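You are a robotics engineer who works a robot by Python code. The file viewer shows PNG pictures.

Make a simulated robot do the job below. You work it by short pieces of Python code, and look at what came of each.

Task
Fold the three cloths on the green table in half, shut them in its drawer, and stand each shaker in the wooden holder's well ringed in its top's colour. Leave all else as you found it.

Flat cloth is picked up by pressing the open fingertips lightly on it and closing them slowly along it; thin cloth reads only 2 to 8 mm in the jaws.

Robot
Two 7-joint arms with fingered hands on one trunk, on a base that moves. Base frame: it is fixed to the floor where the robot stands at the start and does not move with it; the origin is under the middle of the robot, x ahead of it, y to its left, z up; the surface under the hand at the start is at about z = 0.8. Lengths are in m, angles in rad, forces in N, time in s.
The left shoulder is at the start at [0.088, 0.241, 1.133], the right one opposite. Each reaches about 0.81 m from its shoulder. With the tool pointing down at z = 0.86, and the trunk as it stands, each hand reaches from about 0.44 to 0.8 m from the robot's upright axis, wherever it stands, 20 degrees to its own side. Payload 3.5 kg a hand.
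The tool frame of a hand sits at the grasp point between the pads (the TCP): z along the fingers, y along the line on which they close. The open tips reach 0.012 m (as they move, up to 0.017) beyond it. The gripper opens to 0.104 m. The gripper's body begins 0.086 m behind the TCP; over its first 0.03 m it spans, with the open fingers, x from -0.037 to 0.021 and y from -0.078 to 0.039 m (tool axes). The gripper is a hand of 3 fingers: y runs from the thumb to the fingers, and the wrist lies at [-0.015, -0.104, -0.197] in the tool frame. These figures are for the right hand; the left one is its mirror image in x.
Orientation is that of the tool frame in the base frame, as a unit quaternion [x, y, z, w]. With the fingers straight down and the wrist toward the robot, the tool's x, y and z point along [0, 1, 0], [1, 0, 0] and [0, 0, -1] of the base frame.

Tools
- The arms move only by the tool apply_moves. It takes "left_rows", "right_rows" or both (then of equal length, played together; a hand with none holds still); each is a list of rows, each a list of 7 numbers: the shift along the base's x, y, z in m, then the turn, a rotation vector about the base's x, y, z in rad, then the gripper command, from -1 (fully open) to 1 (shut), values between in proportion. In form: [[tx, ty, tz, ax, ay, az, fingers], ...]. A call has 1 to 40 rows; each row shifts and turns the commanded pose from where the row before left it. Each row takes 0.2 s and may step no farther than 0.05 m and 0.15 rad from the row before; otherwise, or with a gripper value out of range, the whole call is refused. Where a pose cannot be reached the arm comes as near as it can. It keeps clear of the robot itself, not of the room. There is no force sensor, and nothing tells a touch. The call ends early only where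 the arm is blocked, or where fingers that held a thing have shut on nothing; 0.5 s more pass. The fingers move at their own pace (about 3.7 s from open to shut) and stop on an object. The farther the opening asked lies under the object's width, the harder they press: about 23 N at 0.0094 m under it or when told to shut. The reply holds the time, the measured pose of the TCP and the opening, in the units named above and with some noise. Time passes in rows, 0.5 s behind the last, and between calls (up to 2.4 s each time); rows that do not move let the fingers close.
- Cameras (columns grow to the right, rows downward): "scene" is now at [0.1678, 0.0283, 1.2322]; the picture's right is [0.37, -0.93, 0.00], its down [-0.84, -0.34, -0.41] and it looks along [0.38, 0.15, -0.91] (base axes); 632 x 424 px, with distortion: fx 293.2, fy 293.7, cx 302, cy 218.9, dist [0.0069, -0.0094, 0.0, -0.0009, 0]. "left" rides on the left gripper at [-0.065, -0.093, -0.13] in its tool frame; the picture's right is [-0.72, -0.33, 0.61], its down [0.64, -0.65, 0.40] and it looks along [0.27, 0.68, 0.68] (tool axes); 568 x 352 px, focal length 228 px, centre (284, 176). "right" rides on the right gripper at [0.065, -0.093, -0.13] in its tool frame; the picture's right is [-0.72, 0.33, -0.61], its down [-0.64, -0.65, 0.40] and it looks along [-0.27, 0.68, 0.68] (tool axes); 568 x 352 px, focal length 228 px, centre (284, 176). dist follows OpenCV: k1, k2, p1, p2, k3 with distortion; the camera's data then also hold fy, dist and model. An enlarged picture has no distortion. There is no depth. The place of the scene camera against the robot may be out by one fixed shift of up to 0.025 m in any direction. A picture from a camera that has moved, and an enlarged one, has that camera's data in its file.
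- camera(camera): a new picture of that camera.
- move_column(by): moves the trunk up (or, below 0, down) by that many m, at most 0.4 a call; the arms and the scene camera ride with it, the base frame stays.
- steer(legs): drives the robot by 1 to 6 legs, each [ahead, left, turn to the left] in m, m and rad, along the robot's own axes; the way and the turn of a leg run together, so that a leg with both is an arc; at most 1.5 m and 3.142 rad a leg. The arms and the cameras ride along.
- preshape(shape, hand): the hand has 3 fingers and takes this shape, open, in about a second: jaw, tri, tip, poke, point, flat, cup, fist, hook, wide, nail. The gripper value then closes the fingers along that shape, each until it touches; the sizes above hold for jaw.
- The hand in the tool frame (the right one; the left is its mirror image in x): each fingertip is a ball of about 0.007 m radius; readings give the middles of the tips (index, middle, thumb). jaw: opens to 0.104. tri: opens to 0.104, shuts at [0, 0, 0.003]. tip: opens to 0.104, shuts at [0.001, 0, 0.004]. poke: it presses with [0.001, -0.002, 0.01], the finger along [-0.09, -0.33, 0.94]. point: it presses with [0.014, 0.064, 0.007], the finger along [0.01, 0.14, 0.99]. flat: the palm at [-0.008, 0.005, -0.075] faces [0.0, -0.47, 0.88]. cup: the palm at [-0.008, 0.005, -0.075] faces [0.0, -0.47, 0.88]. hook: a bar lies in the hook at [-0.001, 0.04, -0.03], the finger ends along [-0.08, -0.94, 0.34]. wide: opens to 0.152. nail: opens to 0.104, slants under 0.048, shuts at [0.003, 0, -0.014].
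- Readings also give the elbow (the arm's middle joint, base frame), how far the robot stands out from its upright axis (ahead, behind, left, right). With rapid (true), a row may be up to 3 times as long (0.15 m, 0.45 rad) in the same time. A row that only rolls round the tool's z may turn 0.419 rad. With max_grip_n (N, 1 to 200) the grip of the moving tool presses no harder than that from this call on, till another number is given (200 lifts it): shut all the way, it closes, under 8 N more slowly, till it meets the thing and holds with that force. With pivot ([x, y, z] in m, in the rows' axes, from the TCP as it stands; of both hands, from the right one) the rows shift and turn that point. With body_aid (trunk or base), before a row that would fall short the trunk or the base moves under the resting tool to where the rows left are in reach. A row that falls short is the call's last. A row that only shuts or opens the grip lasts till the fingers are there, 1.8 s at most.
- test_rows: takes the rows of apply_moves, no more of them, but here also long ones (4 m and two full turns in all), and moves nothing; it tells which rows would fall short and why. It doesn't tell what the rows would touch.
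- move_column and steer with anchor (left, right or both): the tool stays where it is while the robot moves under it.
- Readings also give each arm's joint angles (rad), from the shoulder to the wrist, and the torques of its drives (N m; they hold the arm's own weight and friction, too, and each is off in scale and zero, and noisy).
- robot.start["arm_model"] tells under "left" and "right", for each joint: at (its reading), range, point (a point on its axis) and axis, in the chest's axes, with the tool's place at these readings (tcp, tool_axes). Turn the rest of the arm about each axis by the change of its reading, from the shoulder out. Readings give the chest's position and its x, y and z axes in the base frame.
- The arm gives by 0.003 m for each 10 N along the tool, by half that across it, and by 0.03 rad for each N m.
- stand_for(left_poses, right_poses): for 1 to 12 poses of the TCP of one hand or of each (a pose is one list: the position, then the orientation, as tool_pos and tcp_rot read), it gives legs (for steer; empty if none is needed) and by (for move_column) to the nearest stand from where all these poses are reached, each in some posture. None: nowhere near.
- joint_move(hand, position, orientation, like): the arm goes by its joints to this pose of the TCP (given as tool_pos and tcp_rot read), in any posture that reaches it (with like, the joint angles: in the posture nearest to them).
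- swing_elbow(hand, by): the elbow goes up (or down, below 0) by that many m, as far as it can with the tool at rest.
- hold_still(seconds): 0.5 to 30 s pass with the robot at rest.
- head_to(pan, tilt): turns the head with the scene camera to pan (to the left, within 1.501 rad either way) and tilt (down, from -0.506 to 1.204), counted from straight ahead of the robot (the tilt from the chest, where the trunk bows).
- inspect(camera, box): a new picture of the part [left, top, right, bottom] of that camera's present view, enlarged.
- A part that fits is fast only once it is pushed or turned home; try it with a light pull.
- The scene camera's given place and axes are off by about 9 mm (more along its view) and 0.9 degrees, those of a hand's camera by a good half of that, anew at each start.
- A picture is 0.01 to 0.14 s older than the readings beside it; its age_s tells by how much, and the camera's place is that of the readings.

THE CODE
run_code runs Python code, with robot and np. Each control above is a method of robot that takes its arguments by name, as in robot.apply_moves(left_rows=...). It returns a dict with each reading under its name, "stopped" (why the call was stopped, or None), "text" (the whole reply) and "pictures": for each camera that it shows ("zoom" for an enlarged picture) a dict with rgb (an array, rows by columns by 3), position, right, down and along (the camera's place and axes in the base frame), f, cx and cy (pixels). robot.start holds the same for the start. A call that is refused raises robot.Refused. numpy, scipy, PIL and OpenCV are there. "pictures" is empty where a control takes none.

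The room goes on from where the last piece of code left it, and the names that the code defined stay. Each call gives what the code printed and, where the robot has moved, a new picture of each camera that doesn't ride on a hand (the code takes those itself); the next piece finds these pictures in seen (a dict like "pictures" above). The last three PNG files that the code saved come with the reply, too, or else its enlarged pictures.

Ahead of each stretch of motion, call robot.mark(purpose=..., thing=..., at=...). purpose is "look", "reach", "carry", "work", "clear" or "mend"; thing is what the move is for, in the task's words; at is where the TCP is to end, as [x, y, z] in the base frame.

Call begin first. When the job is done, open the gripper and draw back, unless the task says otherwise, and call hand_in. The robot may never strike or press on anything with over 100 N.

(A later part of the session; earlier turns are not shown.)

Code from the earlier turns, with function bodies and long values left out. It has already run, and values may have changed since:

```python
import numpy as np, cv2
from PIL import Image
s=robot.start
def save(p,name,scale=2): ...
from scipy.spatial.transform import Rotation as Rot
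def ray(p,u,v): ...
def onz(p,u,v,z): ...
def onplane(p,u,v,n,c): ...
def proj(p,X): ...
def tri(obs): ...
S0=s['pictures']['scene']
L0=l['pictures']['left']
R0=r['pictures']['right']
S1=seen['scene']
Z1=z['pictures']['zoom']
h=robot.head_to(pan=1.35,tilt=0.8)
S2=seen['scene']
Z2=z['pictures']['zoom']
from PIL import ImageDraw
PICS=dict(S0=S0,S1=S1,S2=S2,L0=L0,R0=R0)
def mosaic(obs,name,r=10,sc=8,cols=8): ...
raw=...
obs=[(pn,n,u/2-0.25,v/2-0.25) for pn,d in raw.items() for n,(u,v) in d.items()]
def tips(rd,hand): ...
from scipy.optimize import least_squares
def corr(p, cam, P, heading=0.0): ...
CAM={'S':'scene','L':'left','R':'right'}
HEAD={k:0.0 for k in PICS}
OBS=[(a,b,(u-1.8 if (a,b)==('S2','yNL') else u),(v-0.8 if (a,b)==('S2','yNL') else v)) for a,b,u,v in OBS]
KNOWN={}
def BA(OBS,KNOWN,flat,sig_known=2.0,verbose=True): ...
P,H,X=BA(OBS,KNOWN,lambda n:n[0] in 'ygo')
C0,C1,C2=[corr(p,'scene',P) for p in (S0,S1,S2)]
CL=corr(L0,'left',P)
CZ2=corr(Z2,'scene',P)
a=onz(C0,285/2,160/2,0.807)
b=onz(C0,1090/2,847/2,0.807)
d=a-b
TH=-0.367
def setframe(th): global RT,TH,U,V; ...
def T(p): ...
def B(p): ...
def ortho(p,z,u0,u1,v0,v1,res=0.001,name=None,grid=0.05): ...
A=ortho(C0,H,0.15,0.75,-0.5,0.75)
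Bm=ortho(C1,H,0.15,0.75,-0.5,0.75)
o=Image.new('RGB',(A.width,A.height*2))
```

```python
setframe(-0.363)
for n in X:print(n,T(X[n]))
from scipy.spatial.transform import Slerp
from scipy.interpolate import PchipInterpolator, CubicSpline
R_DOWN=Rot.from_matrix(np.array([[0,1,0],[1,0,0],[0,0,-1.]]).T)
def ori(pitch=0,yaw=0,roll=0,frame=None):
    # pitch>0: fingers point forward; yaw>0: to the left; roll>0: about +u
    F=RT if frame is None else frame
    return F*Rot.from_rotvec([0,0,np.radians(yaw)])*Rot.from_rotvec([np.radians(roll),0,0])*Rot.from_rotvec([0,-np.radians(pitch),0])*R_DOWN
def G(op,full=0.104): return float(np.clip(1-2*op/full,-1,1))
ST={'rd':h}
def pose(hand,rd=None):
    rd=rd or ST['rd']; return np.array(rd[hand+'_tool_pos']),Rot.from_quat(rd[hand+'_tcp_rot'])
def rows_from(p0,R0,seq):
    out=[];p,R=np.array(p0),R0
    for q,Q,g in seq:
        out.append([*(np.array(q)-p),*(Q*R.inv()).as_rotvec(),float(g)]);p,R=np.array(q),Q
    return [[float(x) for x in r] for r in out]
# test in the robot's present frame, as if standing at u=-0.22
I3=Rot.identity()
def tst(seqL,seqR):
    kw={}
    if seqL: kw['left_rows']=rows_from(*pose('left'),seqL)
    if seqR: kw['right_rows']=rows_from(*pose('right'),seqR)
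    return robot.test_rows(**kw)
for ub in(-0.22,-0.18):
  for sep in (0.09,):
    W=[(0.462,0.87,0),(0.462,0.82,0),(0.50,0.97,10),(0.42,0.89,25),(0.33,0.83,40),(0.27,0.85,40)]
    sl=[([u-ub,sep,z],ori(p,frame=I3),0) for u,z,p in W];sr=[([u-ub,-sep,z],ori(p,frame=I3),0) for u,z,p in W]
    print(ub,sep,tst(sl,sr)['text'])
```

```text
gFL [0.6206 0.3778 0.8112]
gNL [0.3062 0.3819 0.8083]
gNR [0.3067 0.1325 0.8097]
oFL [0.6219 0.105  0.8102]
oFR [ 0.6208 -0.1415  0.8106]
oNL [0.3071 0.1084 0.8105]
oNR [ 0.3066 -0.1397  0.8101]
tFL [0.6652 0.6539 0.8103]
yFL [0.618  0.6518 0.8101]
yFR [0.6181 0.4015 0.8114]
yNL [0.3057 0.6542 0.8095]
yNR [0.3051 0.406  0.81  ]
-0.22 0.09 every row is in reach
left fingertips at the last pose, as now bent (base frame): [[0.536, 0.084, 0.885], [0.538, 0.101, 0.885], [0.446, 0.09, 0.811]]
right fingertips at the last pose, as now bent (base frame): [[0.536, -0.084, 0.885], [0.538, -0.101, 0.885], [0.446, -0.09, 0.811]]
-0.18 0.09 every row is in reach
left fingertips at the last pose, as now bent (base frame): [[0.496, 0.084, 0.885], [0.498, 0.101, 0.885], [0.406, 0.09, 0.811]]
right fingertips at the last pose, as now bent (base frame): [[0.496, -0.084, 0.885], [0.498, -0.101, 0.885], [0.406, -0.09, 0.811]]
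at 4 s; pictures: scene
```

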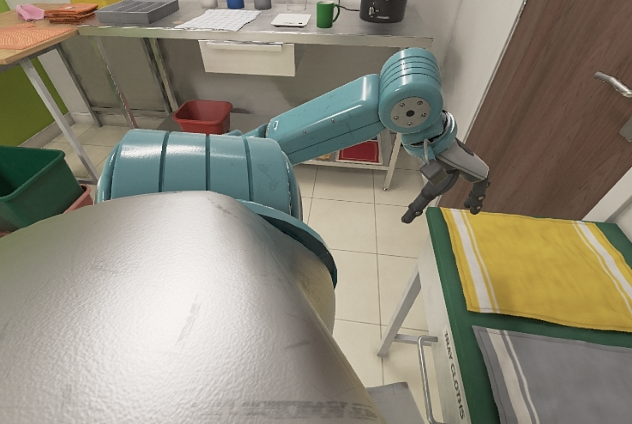

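```python
def leg_to(u,v,th=None,rd=None):
    rd=rd or ST['rd']; x,y,hd=rd['robot x, y, heading']; th=TH if th is None else th
    d=B([u,v,0])[:2]-[x,y]; c,s_=np.cos(hd),np.sin(hd); d=np.array([c*d[0]+s_*d[1],-s_*d[0]+c*d[1]]); a=th-hd
    if abs(a)>1e-4:
        Vm=np.array([[np.sin(a),-(1-np.cos(a))],[1-np.cos(a),np.sin(a)]])/a; d=np.linalg.solve(Vm,d)
    return [float(d[0]),float(d[1]),float(a)]
def brief(rd,full=False):
    ST['rd']=rd
    x,y,hd=rd['robot x, y, heading']
    print('t',rd['time_s'],'stopped',rd['stopped'],'base uv',T([x,y,0])[:2],'hd-TH %.4f'%(hd-TH),'chest',T(rd['chest position']),'out',rd['stands out'])
    for h_ in('left','right'):
        p,R=pose(h_,rd); e=(RT.inv()*R*R_DOWN.inv()).as_euler('ZXY',degrees=True)
        print(' ',h_,T(p),'yaw,roll,pitch',np.round([e[0],e[1],-e[2]],1),'open',rd[h_+'_opening'],'elbow',T(rd[h_+'_elbow']),'q',rd[h_+'_joint angles'],'tq',rd[h_+'_joint torques'])
        if full: print('     tips',rd[h_+'_fingertips'],T(tips(rd,h_)).ravel())
def snap(cam,key=None,name=None,scale=2):
    p=robot.camera(camera=cam)['pictures'][cam]
    hd=ST['rd']['robot x, y, heading'][2]
    if key: PICS[key]=p;HEAD[key]=hd
    if name: save(p,name,scale)
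    return corr(p,cam,P,hd)
def zoom(cam,box,name=None,scale=2,key=None):
    p=robot.inspect(camera=cam,box=[int(b) for b in box])['pictures']['zoom']
    hd=ST['rd']['robot x, y, heading'][2]
    if key: PICS[key]=p;HEAD[key]=hd
    if name: save(p,name,scale)
    return corr(p,cam,P,hd)
robot.mark(purpose='reach',thing='orange cloth',at=B([0.29,-0.063,0.884]).tolist())
lg=leg_to(-0.18,-0.016);print(lg)
rd=robot.steer(legs=[lg]);brief(rd)
rd=robot.head_to(pan=0.0,tilt=0.85);brief(rd)
C3=snap('scene','S3','s.png');CL3=snap('left','L3','l.png');CR3=snap('right','R3','r.png')
```

```text
[-0.17905640388191757, 0.01859420842828711, -0.365]
t 5.9 stopped None base uv [-0.1784 -0.012 ] hd-TH 0.0180 chest [-0.109  -0.0142  1.137 ] out [0.55, 0.24, 0.58, 0.4]
  left [0.2291 0.381  0.9243] yaw,roll,pitch [ 0.6 -0.  -0.2] open 0.1036 elbow [-0.1     0.4915  0.986 ] q [-0.016, 1.026, 0.483, 2.36, 1.018, -1.531, 0.452] tq [5.71, 9.35, 7.02, 1.61, -0.26, 0.72, -0.02]
  right [ 0.2939 -0.0562  0.8838] yaw,roll,pitch [ 0.7  0.  -0. ] open 0.1036 elbow [ 0.1859 -0.3487  1.038 ] q [1.405, 0.424, -1.4, 2.119, 0.644, -1.759, 1.518] tq [10.76, -0.39, 5.42, 1.12, -0.75, 0.09, 0.07]
t 7.8 stopped None base uv [-0.1751 -0.0123] hd-TH 0.0120 chest [-0.1092 -0.0143  1.137 ] out [0.55, 0.24, 0.58, 0.4]
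  left [0.2289 0.3807 0.9241] yaw,roll,pitch [ 0.6  0.1 -0.1] open 0.1036 elbow [-0.1     0.4915  0.986 ] q [-0.016, 1.026, 0.483, 2.36, 1.018, -1.531, 0.452] tq [5.72, 9.73, 7.13, 1.56, -0.23, 0.67, 0.04]
  right [ 0.2935 -0.0565  0.8836] yaw,roll,pitch [ 0.7  0.  -0. ] open 0.1036 elbow [ 0.185  -0.3491  1.038 ] q [1.405, 0.424, -1.4, 2.119, 0.644, -1.759, 1.518] tq [10.63, -0.07, 5.44, 1.34, -0.77, 0.1, 0.07]
at 8 s; pictures: scene, s.png, l.png, r.png
```

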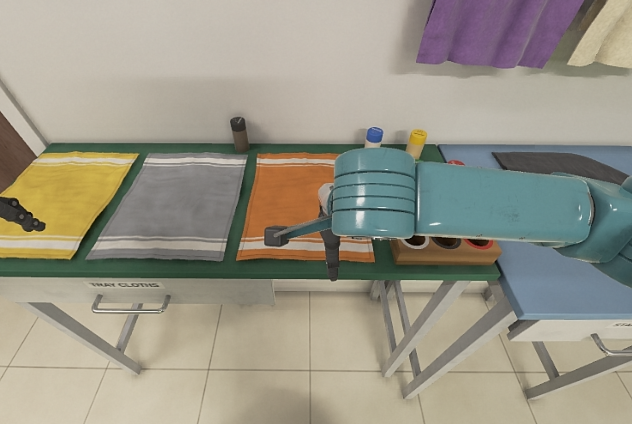

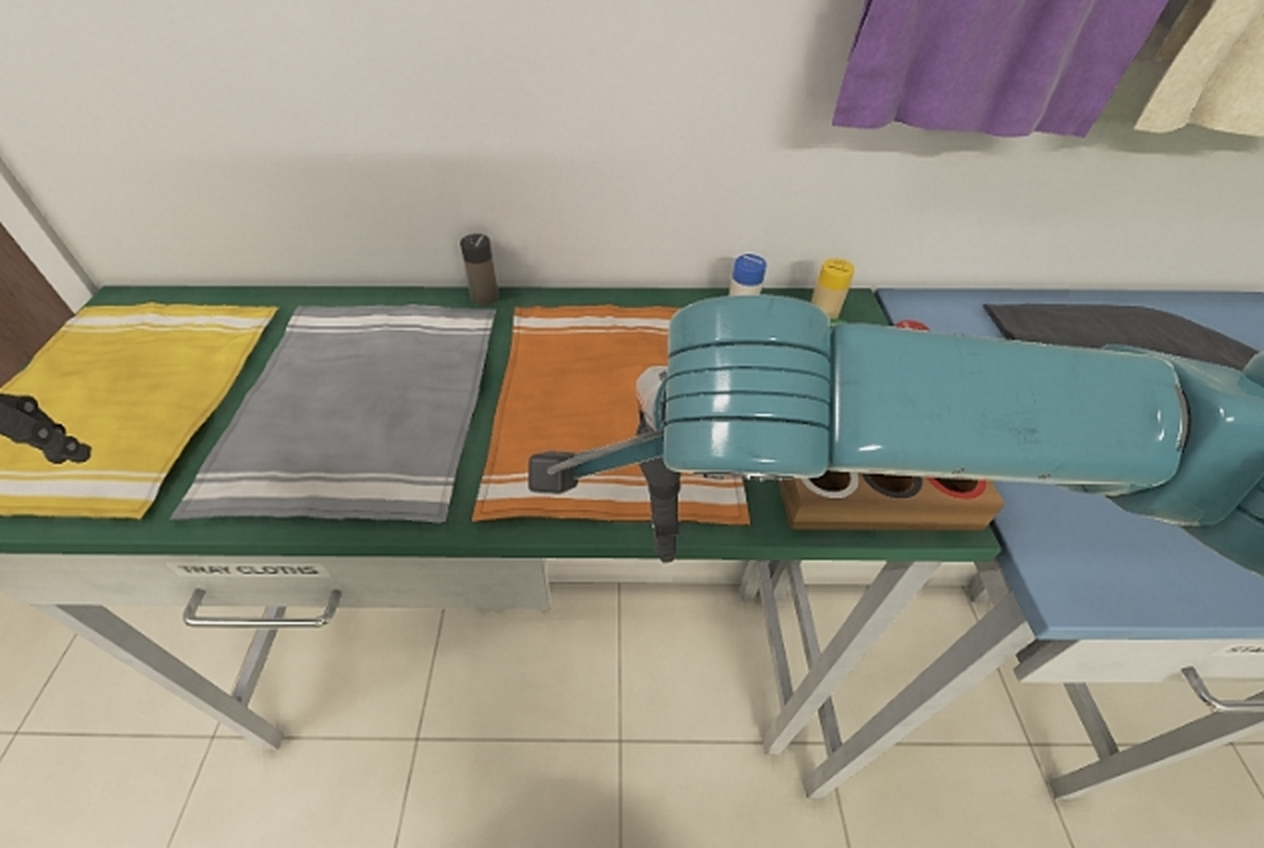

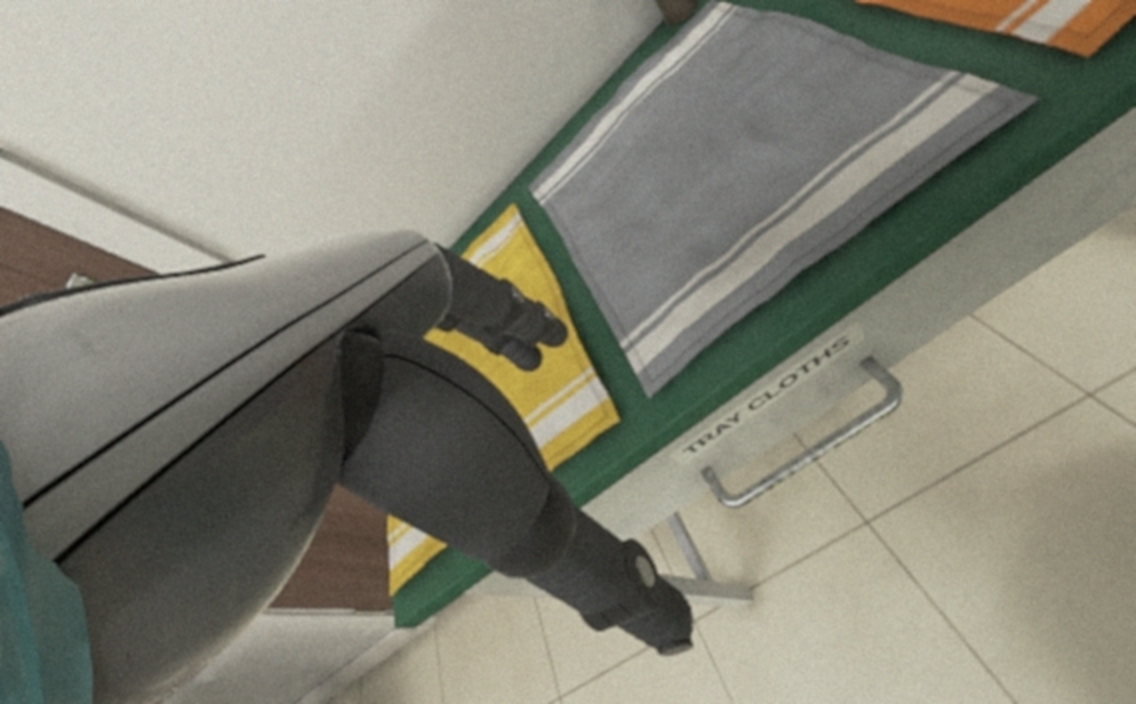

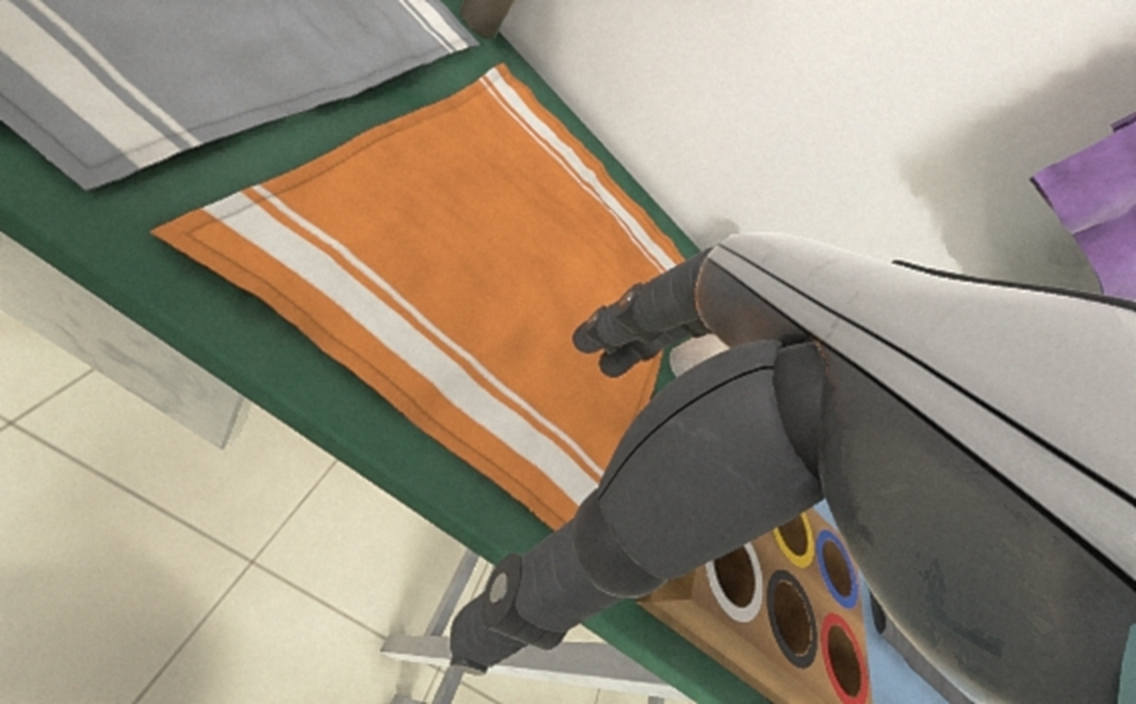

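```python
raw2=dict(S3=dict(yNR=(141,519),yFR=(278,308),yFL=(82,306),gNL=(172,519),gNR=(446,522),gFL=(296,307),gFR=(496,309),oNL=(472,521),oNR=(750,525),oFL=(514,308),tFL=(101,287)),
L3=dict(yNR=(620,420),yFR=(515,203),gNL=(650,398),gFL=(528,188),gNR=(1039,98),oNL=(1088,57),yNL=(390,596)),
R3=dict(gNR=(86,190),gFR=(481,44),oNL=(150,231),oFL=(502,63)))
obs2=[(pn,n,u/2-0.25,v/2-0.25) for pn,d in raw2.items() for n,(u,v) in d.items()]
mosaic(obs2,'m.png')
P2,H2,X2=BA(OBS+obs2,KNOWN,lambda n:n[0] in 'ygo')
for n in X2:print(n,T(X2[n]))
```

```text
cost 37.21096773069655 h 0.8058049341076057 +- 0.0021874624539879044
scene [0.0098 0.0034 0.0031 0.0021 0.0064 0.0023]
left [-0.0023 -0.007  -0.0081 -0.003   0.0005  0.0061]
right [-0.0027  0.0008  0.0114  0.0023 -0.0037  0.0086]
shift [-0.0075  0.0054 -0.0048]
big ('S0', 'yNL') [-1.9891 -0.3121]
big ('S1', 'gNR') [-0.2825  2.0143]
gFL [0.6278 0.3802 0.8075]
gFR [0.6276 0.1294 0.8052]
gNL [0.3099 0.3839 0.8032]
gNR [0.3077 0.1336 0.8055]
oFL [0.6269 0.1063 0.8072]
oFR [ 0.6276 -0.1451  0.8043]
oNL [0.3087 0.1095 0.8064]
oNR [ 0.3066 -0.1388  0.8062]
tFL [0.6784 0.6614 0.803 ]
yFL [0.6279 0.656  0.8058]
yFR [0.6254 0.4037 0.8076]
yNL [0.3111 0.6598 0.8048]
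yNR [0.3085 0.4084 0.8058]
at 8 s; pictures: m.png
```

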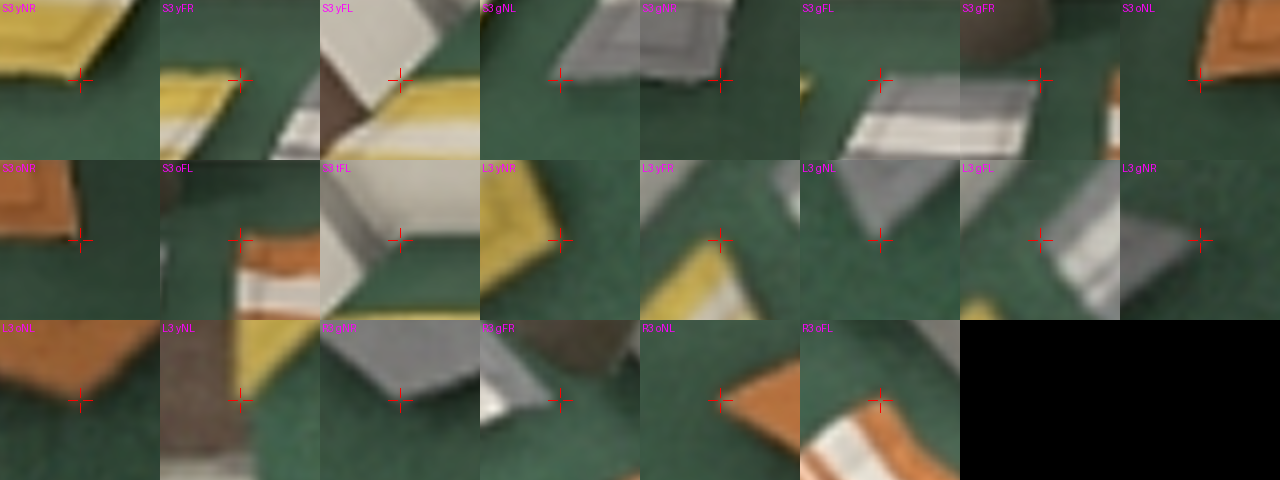

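```python
def corr(p,cam,P,heading=0.0,stand=None):
    q=dict(p); A=np.array([p['right'],p['down'],p['along']],float).T
    e=P[cam]; A2=A@Rot.from_rotvec(e[:3]).as_matrix()
    pos=np.array(p['position'])+A@e[3:6]
    if cam=='scene': pos=pos+Rot.from_rotvec([0,0,heading]).apply(P['shift'])
    if stand is not None:
        Rz=Rot.from_rotvec([0,0,stand[2]]);pos=Rz.apply(pos)+[stand[0],stand[1],0];A2=Rz.as_matrix()@A2
    q['position']=pos;q['right'],q['down'],q['along']=A2.T;q['cx']=p['cx']-0.5;q['cy']=p['cy']-0.5
    return q
STAND={k:0 for k in ('S0','S1','S2','L0','R0')};STAND.update(S3=1,L3=1,R3=1)
def BA(OBS,KNOWN,flat,ref,sig_known=2.0,verbose=True,hprior=None,sigs={}):
    names=sorted({o[1] for o in OBS if o[1] not in KNOWN})
    st=sorted({STAND[o[0]] for o in OBS}-{ref});ns=len(st)
    X0=[]
    for n in names:
        oo=[(PICS[a],u,v) for a,b,u,v in OBS if b==n]
        X0.append(onz(*oo[0],0.81) if (len(oo)<2 or flat(n)) else tri(oo)[0])
    x0=np.r_[np.zeros(21),0.81,np.zeros(3*ns),np.ravel(X0)]
    def unpack(x):
        P=dict(scene=x[:6],left=x[6:12],right=x[12:18],shift=x[18:21]);S=dict(zip(st,x[22:22+3*ns].reshape(-1,3)));S[ref]=np.zeros(3)
        return P,x[21],dict(zip(names,x[22+3*ns:].reshape(-1,3))),S
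    keys={o[0] for o in OBS}
    def res(x):
        P,h,X,S=unpack(x);r=[]
        C={k:corr(PICS[k],CAM[k[0]],P,HEAD.get(k,0),S[STAND[k]]) for k in keys}
        C_={k:corr(PICS[k],CAM[k[0]],P,HEAD.get(k,0)) for k in {o[0] for o in OBS if o[1] in KNOWN}}
        for a,b,u,v in OBS:
            if b in KNOWN: r+=list((proj(C_[a],KNOWN[b])[0]-[u,v])/sigs.get((a,b),sig_known))
            else: r+=list((proj(C[a],X[b])[0]-[u,v])/sigs.get((a,b),0.6*max(1,PICS[a]['f']/600)))
        for n in names:
            if flat(n): r.append((X[n][2]-h)/0.002)
        r+=list(P['scene']/[.009,.009,.009,.004,.004,.007])+list(P['left']/[.005,.005,.005,.0025,.0025,.004])+list(P['right']/[.005,.005,.005,.0025,.0025,.004])+list(P['shift']/0.011)
        for k in st: r+=list(S[k]/[.005,.005,.007])
        if hprior: r.append((h-hprior[0])/hprior[1])
        return np.array(r)
    o=least_squares(res,x0,loss='soft_l1',f_scale=2,x_scale=0.01)
    P,h,X,S=unpack(o.x);cov=np.linalg.pinv(o.jac.T@o.jac)
    if verbose:
        print('cost',o.cost,'h',h,'+-',np.sqrt(cov[21,21]))
        for k in P:print(k,P[k])
        print(S)
        rr=o.fun[:2*len(OBS)].reshape(-1,2)
        for ob,e in zip(OBS,rr):
            if np.linalg.norm(e)>2: print('big',ob[:2],e)
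    return P,h,X
OBS=OBS+obs2
isflat=lambda n:n[0] in 'ygo'
P,H,X=BA(OBS,KNOWN,isflat,1)
for n in X:print(n,T(X[n]))
```

```text
cost 29.671258918740776 h 0.8108612645735711 +- 0.002871484492924453
scene [ 0.0072 -0.0016 -0.0001  0.002   0.0048  0.0015]
left [-0.0049 -0.0065 -0.0106 -0.0023 -0.0003 -0.0008]
right [-0.0019  0.0008  0.0085  0.0019 -0.0032  0.0038]
shift [-0.0091  0.0028 -0.003 ]
{0: array([-0.0023,  0.0022,  0.0005]), 1: array([0., 0., 0.])}
gFL [0.6175 0.3783 0.8124]
gFR [0.6185 0.1286 0.8102]
gNL [0.303  0.3809 0.8083]
gNR [0.3019 0.1322 0.8112]
oFL [0.6195 0.1066 0.8111]
oFR [ 0.6195 -0.1421  0.8095]
oNL [0.3029 0.1084 0.8122]
oNR [ 0.3023 -0.1384  0.8109]
tFL [0.6676 0.6583 0.8071]
yFL [0.6162 0.6514 0.811 ]
yFR [0.6151 0.4016 0.8124]
yNL [0.3028 0.6539 0.8102]
yNR [0.3015 0.4053 0.8108]
at 8 s; pictures: none, as the robot has not moved
```

```python
CMD={h_:[*pose(h_),-1.0] for h_ in('left','right')}
def sync(hand=None):
    for h_ in ([hand] if hand else ('left','right')): CMD[h_][0],CMD[h_][1]=pose(h_)
def W(u,v,z,pitch=0,yaw=0,roll=0,g=None): return (B([u,v,z]),ori(pitch,yaw,roll),g)
def plan(ways,speed=0.16,wspeed=0.55,ease=(True,True),n=None,knots=None,lin=False):
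    # ways: dict hand-> list of (pos,R,g); same count for each hand
    full={h_:[tuple(CMD[h_])]+list(w) for h_,w in ways.items()}
    for h_,w in full.items():
        for i in range(1,len(w)):
            if w[i][2] is None: w[i]=(w[i][0],w[i][1],w[i-1][2])
    m=len(next(iter(full.values())))
    dt=[max(max(np.linalg.norm(w[i+1][0]-w[i][0])/speed,(w[i+1][1]*w[i][1].inv()).magnitude()/wspeed,0.02) for w in full.values()) for i in range(m-1)] if knots is None else knots
    t=np.r_[0,np.cumsum(dt)];Tt=t[-1]
    n0=n or max(1,int(np.ceil(Tt/0.2))+sum(ease))
    for N in range(n0,200):
        w_=np.ones(N)
        if N>3:
            if ease[0]: w_[0]=0.35;w_[1]=min(w_[1],0.75)
            if ease[1]: w_[-1]=0.3;w_[-2]=min(w_[-2],0.7)
        s_=np.cumsum(w_)/w_.sum()*Tt;s_[-1]=Tt;s_=np.minimum(s_,Tt)
        out={};ok=True
        for h_,w in full.items():
            Pp=np.array([T(x[0]) for x in w]);R0_=w[0][1]
            rv=np.array([(x[1]*R0_.inv()).as_rotvec() for x in w]);gs=np.array([x[2] for x in w])
            if lin or m==2:
                f=lambda Y:np.array([np.interp(s_,t,Y[:,k]) for k in range(Y.shape[1])]).T
            else: f=lambda Y:PchipInterpolator(t,Y,axis=0)(s_)
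            ps=B(f(Pp));rs=f(rv);g=np.clip(np.interp(s_,t,gs),-1,1)
            seq=[(ps[i],Rot.from_rotvec(rs[i])*R0_,g[i]) for i in range(N)]
            rows=rows_from(w[0][0],R0_,seq);a=np.array(rows)
            if np.linalg.norm(a[:,:3],axis=1).max()>0.0495 or np.linalg.norm(a[:,3:6],axis=1).max()>0.148: ok=False
            out[h_]=(rows,seq)
        if ok: return out
def cat(*pl):
    return {h_:(sum([p[h_][0] for p in pl],[]),sum([p[h_][1] for p in pl],[])) for h_ in pl[0]}
def test(pl):
    r=robot.test_rows(**{h_+'_rows':v[0] for h_,v in pl.items()});print('TEST',len(next(iter(pl.values()))[0]),'rows:',r['text'].split('\n')[0] if 'every row' in r['text'] else r['text']);return 'every row is in reach' in r['text']
def run(pl,show=True,full=False,**kw):
    rd=robot.apply_moves(**{h_+'_rows':v[0] for h_,v in pl.items()},**kw)
    ST['rd']=rd
    for h_,v in pl.items(): CMD[h_]=list(v[1][-1])
    if show: brief(rd,full)
    if rd['stopped']: print('STOPPED',rd['stopped']);sync()
    return rd
def go(ways,purpose=None,thing=None,check=True,show=True,full=False,kw={},**k):
    pl=plan(ways,**k)
    if check and not test(pl): print('not run');return None
    if purpose:
        h_='right' if 'right' in ways else 'left'
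        robot.mark(purpose=purpose,thing=thing,at=[float(x) for x in ways[h_][-1][0]])
    return run(pl,show,full,**kw)
um=0.461;vL,vR=0.074,-0.103;g0=G(0.05)
rd=go(dict(left=[W(0.39,0.16,0.895,g=g0),W(um,vL,0.842,g=g0)],right=[W(0.41,-0.10,0.875,g=g0),W(um,vR,0.842,g=g0)]),'reach','orange cloth',full=True)
C4=snap('scene','S4','s.png');CL4=snap('left','L4','l.png');CR4=snap('right','R4','r.png')
```

```text
TEST 15 rows: every row is in reach
t 11.2 stopped None base uv [-0.1751 -0.0123] hd-TH 0.0120 chest [-0.1093 -0.0144  1.1372] out [0.7, 0.24, 0.35, 0.4]
  left [0.4609 0.0742 0.8416] yaw,roll,pitch [ 0.2  0.1 -0.2] open 0.0493 elbow [0.1545 0.2662 0.9629] q [1.093, 0.192, -0.82, 1.408, 0.323, -1.454, 0.742] tq [18.4, -0.78, 6.06, 4.67, -0.42, 0.7, 0.05]
     tips [[-0.0067, 0.031, 0.0047], [0.0107, 0.0319, 0.0042], [-0.0002, -0.0323, 0.0035]] [0.4919 0.0676 0.8368 0.4927 0.085  0.8373 0.4286 0.0739 0.8382]
  right [ 0.4604 -0.1028  0.8419] yaw,roll,pitch [ 0.3  0.1 -0.1] open 0.0496 elbow [ 0.1875 -0.3417  1.04  ] q [1.41, 0.396, -1.354, 1.449, 0.677, -1.278, 1.094] tq [12.87, 0.34, 5.56, 1.94, -0.71, 0.36, 0.11]
     tips [[0.0061, 0.0308, 0.0037], [-0.0104, 0.0316, 0.0034], [-0.0001, -0.0334, 0.0034]] [ 0.4912 -0.0966  0.8382  0.4921 -0.1131  0.8384  0.427  -0.1031  0.8386]
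at 11 s; pictures: scene, s.png, l.png, r.png
```

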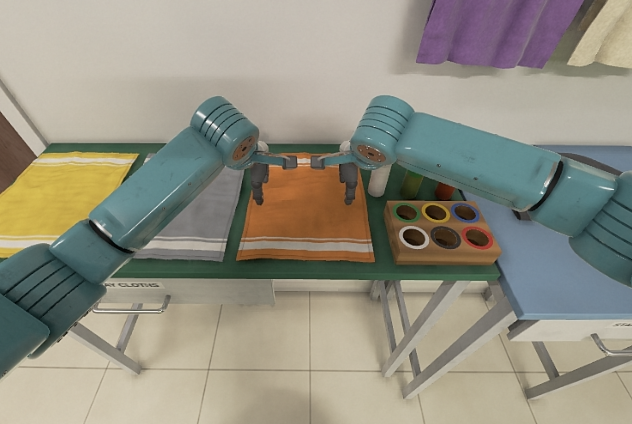

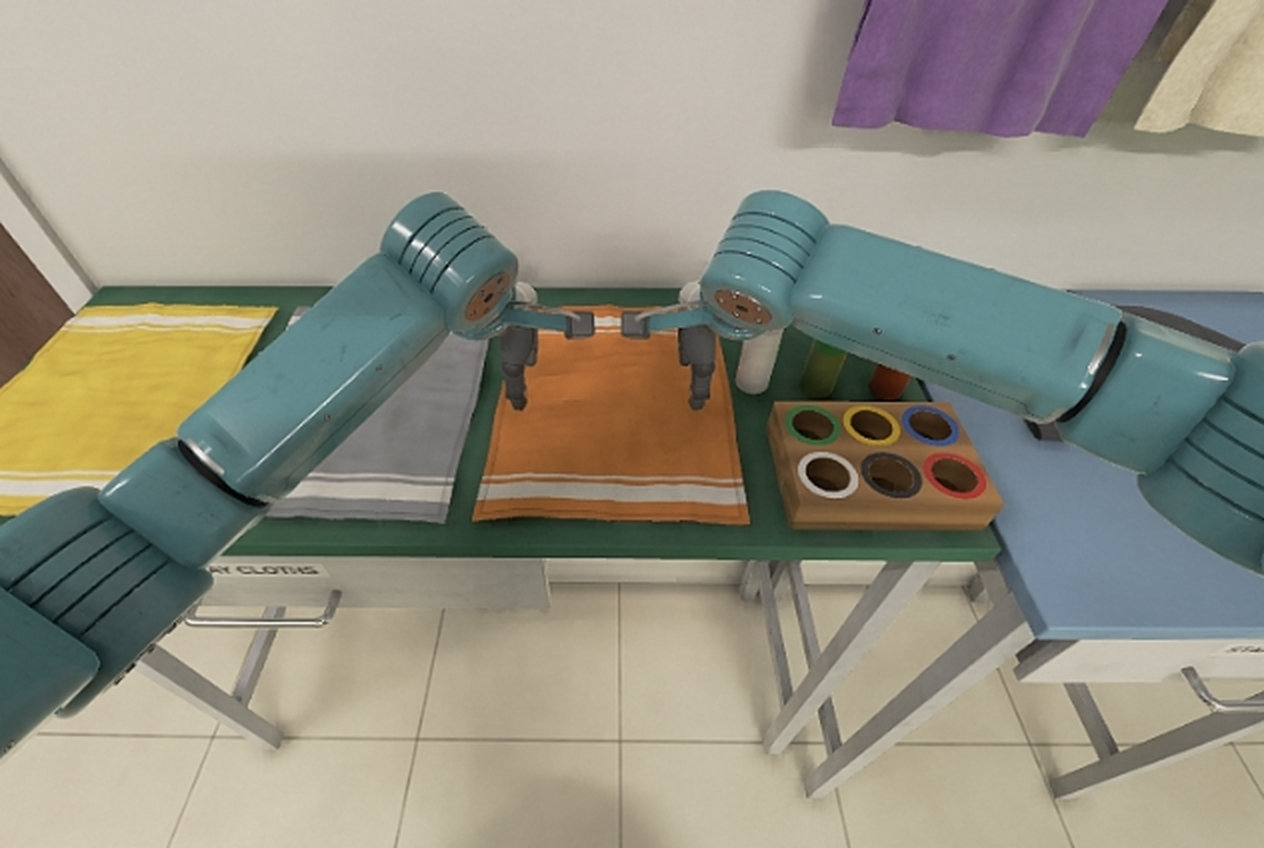

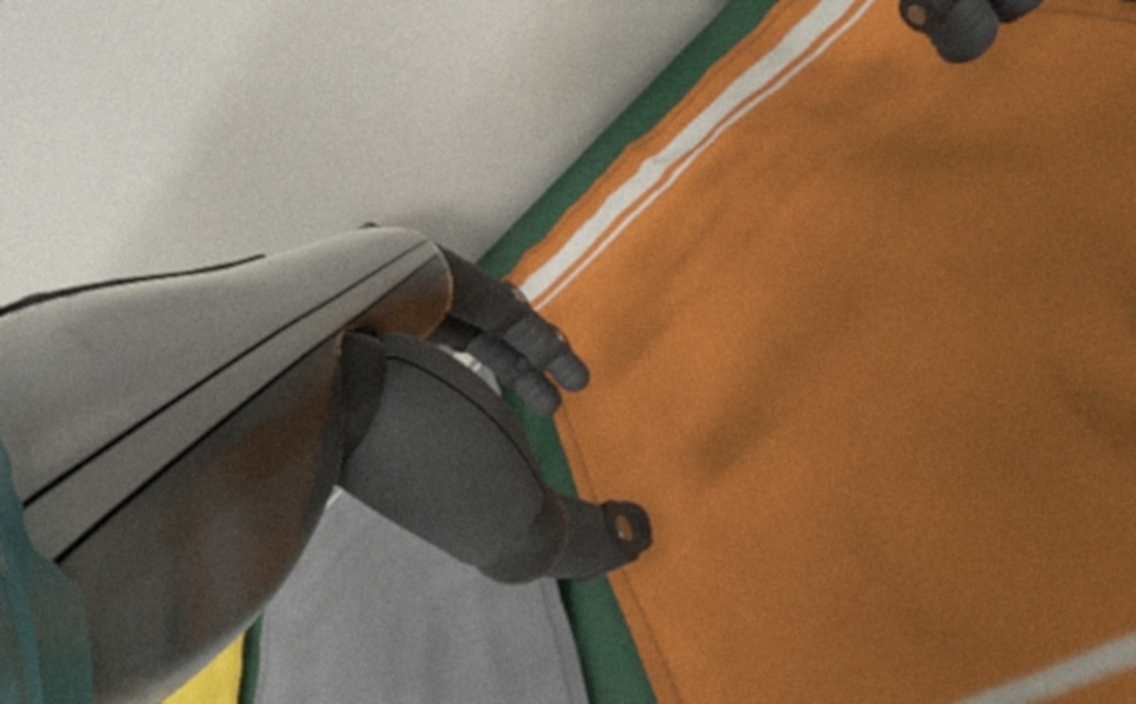

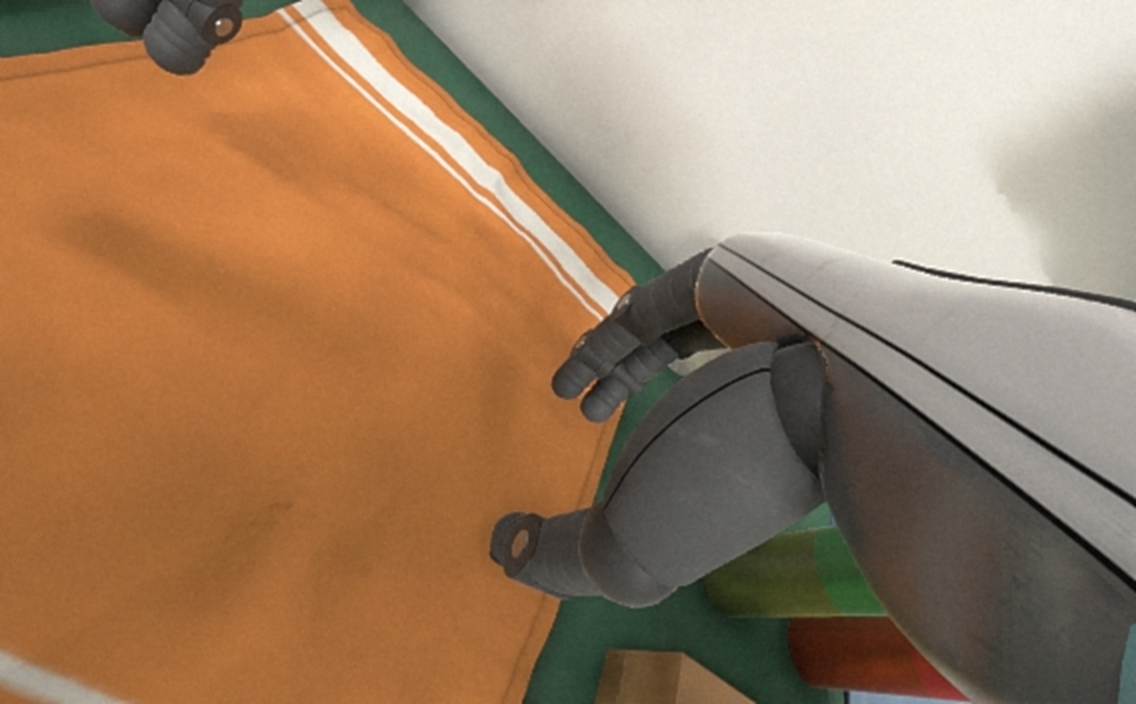

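```python
rd4=ST['rd']
for h_,c in (('left','L'),('right','R')):
    t=tips(rd4,h_);KNOWN[c+'ix4'],KNOWN[c+'mi4'],KNOWN[c+'th4']=t
raw3=dict(L4=dict(Lix4=(571,373),Lmi4=(541,396)),R4=dict(Rix4=(569,382),Rmi4=(599,404)),S4=dict(Lth4=(519,402),Rth4=(698,402)))
obs3=[(pn,n,u/2-0.25,v/2-0.25) for pn,d in raw3.items() for n,(u,v) in d.items()]
STAND.update(S4=1,L4=1,R4=1)
OBS=OBS+obs3
P,H,X=BA(OBS,KNOWN,isflat,1)
for n in X:print(n,T(X[n]))
um=float(np.mean([T(X[n])[0] for n in('oFL','oFR','oNL','oNR')]));print(um)
um=float(np.clip(um,0.459,0.465))
rd=go(dict(left=[W(um,vL,0.8195)],right=[W(um,vR,0.8195)]),'reach','orange cloth',speed=0.04,full=True)
```

```text
cost 32.43438261117922 h 0.8102633637193145 +- 0.0027620192412646165
scene [ 0.0067 -0.0019 -0.0003  0.002   0.0045  0.0014]
left [-0.0051 -0.007  -0.0112 -0.0014  0.0002 -0.0009]
right [-0.0019  0.0015  0.0082  0.0012 -0.0026  0.0041]
shift [-0.0097  0.0023 -0.0035]
{0: array([-0.0024,  0.0024,  0.0006]), 1: array([0., 0., 0.])}
gFL [0.6169 0.3782 0.8118]
gFR [0.618  0.1285 0.8096]
gNL [0.3024 0.3806 0.8078]
gNR [0.3014 0.1319 0.8106]
oFL [0.6192 0.1066 0.8104]
oFR [ 0.6192 -0.1424  0.8088]
oNL [0.3024 0.1082 0.8117]
oNR [ 0.302  -0.1388  0.8103]
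tFL [0.6673 0.6586 0.8062]
yFL [0.6154 0.6513 0.8104]
yFR [0.6145 0.4015 0.8118]
yNL [0.302  0.6537 0.8095]
yNR [0.3008 0.405  0.8103]
0.46069250241158427
TEST 5 rows: every row is in reach
t 12.7 stopped None base uv [-0.1751 -0.0123] hd-TH 0.0120 chest [-0.1092 -0.0143  1.1372] out [0.7, 0.24, 0.35, 0.4]
  left [0.4602 0.0736 0.8198] yaw,roll,pitch [ 0.2  0.1 -0.1] open 0.0493 elbow [0.1486 0.265  0.954 ] q [1.059, 0.19, -0.833, 1.382, 0.3, -1.401, 0.75] tq [19.17, -1.4, 6.09, 4.71, -0.37, 0.56, -0.01]
     tips [[-0.0067, 0.031, 0.0047], [0.0107, 0.0319, 0.0042], [0.0002, -0.0328, 0.003]] [0.4912 0.067  0.815  0.492  0.0844 0.8156 0.4274 0.0737 0.8169]
  right [ 0.4611 -0.1032  0.8197] yaw,roll,pitch [ 0.2  0.  -0. ] open 0.0496 elbow [ 0.1859 -0.3402  1.032 ] q [1.388, 0.389, -1.388, 1.415, 0.654, -1.227, 1.114] tq [12.95, -0.35, 5.71, 1.42, -0.66, 0.47, 0.0]
     tips [[0.0061, 0.0308, 0.0037], [-0.0104, 0.0316, 0.0034], [-0.0001, -0.0334, 0.0034]] [ 0.4919 -0.097   0.816   0.4927 -0.1135  0.8163  0.4277 -0.1034  0.8163]
at 13 s; pictures: scene
```

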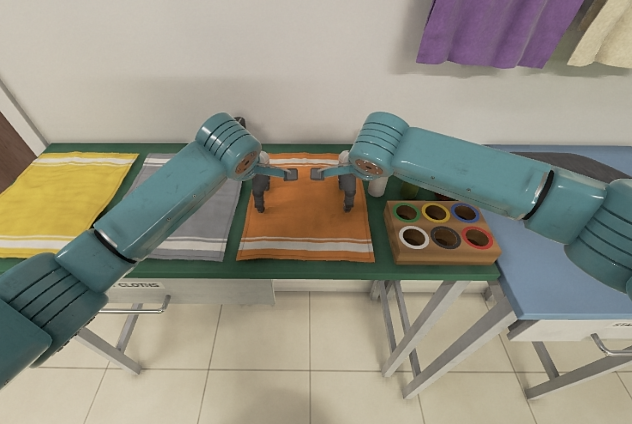

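```python
base={h_:np.array(rd[h_+'_joint torques']) for h_ in('left','right')}
zz={'left':0.8195,'right':0.8195};vv={'left':vL,'right':vR};done=set()
for i in range(5):
    for h_ in zz:
        if h_ not in done: zz[h_]-=0.0025
    rd=go({h_:[W(um,vv[h_],zz[h_])] for h_ in zz},check=False,show=False,n=1)
    for h_ in zz:
        d=np.array(rd[h_+'_joint torques'])-base[h_]
        print(h_,'cmd %.4f'%zz[h_],T(pose(h_)[0]),d,rd[h_+'_fingertips'])
        if d[0]<-2.0: done.add(h_)
    if done: break
CL5=snap('left',None,'l.png');CR5=snap('right',None,'r.png')
```

```text
left cmd 0.8170 [0.4602 0.0736 0.8167] [-0.33 -0.04 -0.02 -0.27  0.01  0.04  0.01] [[-0.0067, 0.031, 0.0047], [0.0107, 0.0319, 0.0042], [0.0002, -0.0328, 0.003]]
right cmd 0.8170 [ 0.4611 -0.103   0.8172] [-0.14  0.05 -0.13 -0.19 -0.03 -0.02  0.1 ] [[0.0061, 0.0308, 0.0037], [-0.0104, 0.0316, 0.0034], [-0.0001, -0.0334, 0.0034]]
left cmd 0.8145 [0.4602 0.0736 0.8147] [-0.74  0.02 -0.35 -0.36 -0.02  0.12  0.02] [[-0.0067, 0.031, 0.0047], [0.0107, 0.0319, 0.0042], [0.0002, -0.0328, 0.003]]
right cmd 0.8145 [ 0.461  -0.1029  0.8148] [ 0.01  0.18 -0.22  0.18 -0.02 -0.05  0.07] [[0.0061, 0.0308, 0.0037], [-0.0104, 0.0316, 0.0034], [-0.0001, -0.0334, 0.0034]]
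left cmd 0.8120 [0.4606 0.0732 0.8142] [-3.53  0.68 -1.38 -1.34  0.17 -0.42  0.02] [[-0.0071, 0.0332, 0.0043], [0.011, 0.0315, 0.0042], [0.0002, -0.0328, 0.003]]
right cmd 0.8120 [ 0.4612 -0.1028  0.8123] [-0.56  0.22 -0.46 -0.22  0.12 -0.1   0.04] [[0.0061, 0.0308, 0.0037], [-0.0104, 0.0316, 0.0034], [-0.0001, -0.0334, 0.0034]]
at 15 s; pictures: scene, l.png, r.png
```

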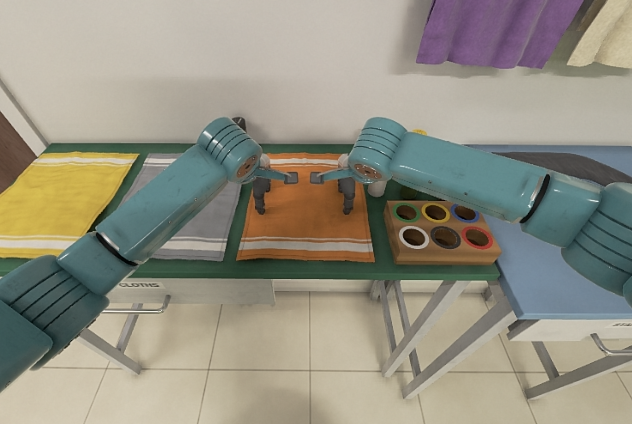

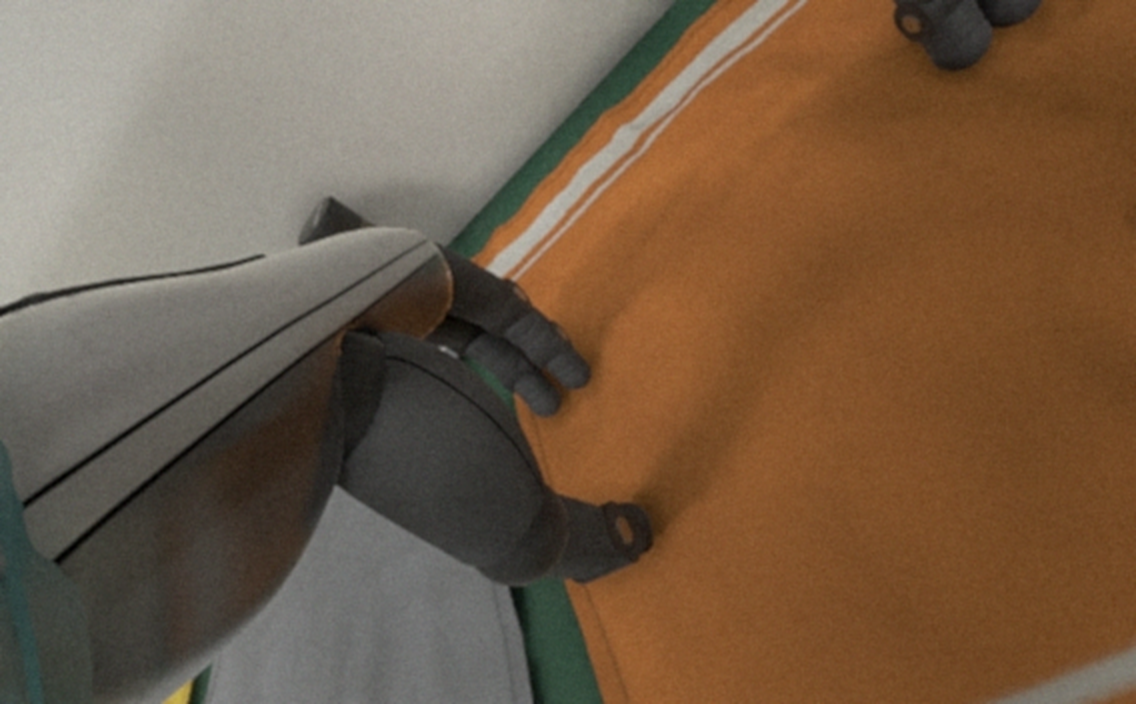

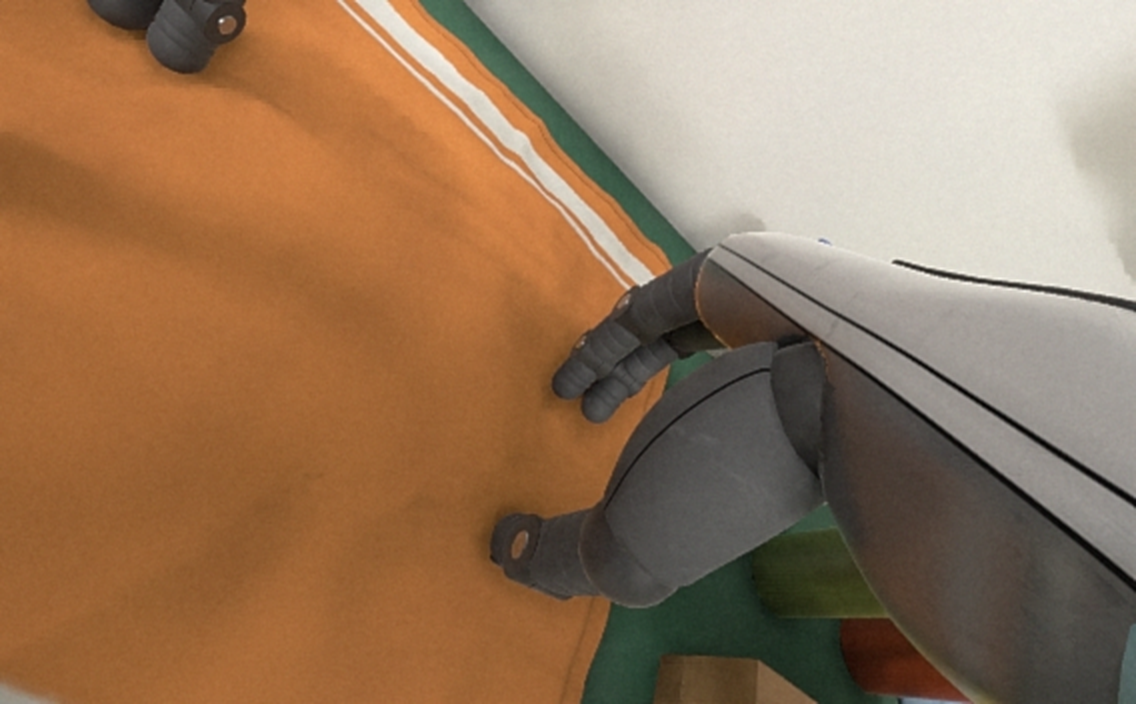

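```python
robot.mark(purpose='work',thing='orange cloth',at=B([um,vR,0.81]).tolist())
zz={'left':0.8120,'right':0.8095}
gs=np.linspace(g0,1,13)[1:]
def seqplan(d):
    out={}
    for h_,seq in d.items(): out[h_]=(rows_from(CMD[h_][0],CMD[h_][1],seq),seq)
    return out
pl=seqplan({h_:[W(um,vv[h_],zz[h_],g=g) for g in [g0,*gs,1,1]] for h_ in zz})
rd=run(pl,full=True)
for h_ in zz: print(np.array(rd[h_+'_joint torques'])-base[h_])
CL5=snap('left',None,'l.png');CR5=snap('right',None,'r.png');zoom('scene',[200,130,420,280],'z.png')
```

```text
t 20.4 stopped None base uv [-0.1751 -0.0124] hd-TH 0.0120 chest [-0.1096 -0.0145  1.1373] out [0.69, 0.24, 0.35, 0.4]
  left [0.4614 0.0733 0.8149] yaw,roll,pitch [0.1 0.  0.2] open 0.0 elbow [0.1476 0.2647 0.953 ] q [1.052, 0.187, -0.834, 1.372, 0.291, -1.382, 0.75] tq [14.56, -1.24, 4.06, 2.53, 0.25, -0.36, -0.11]
     tips [[-0.0072, 0.006, 0.0046], [0.0111, 0.0052, 0.0048], [0.0007, -0.0033, 0.0042]] [0.4675 0.0661 0.8103 0.4666 0.0844 0.8101 0.4581 0.074  0.8107]
  right [ 0.4621 -0.1027  0.8117] yaw,roll,pitch [0.2 0.  0.2] open 0.0076 elbow [ 0.1848 -0.3374  1.028 ] q [1.372, 0.382, -1.391, 1.398, 0.639, -1.208, 1.115] tq [10.49, 0.26, 4.06, 1.69, 0.23, -0.09, -0.04]
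     tips [[0.0046, 0.0107, 0.0032], [-0.0113, 0.0099, 0.0026], [0.0003, -0.0028, 0.0002]] [ 0.4728 -0.0981  0.8085  0.472  -0.114   0.8091  0.4593 -0.1024  0.8115]
[-4.61  0.16 -2.03 -2.18  0.62 -0.92 -0.1 ]
[-2.46  0.61 -1.65  0.27  0.89 -0.56 -0.04]
at 21 s; pictures: scene, l.png, r.png, z.png
```

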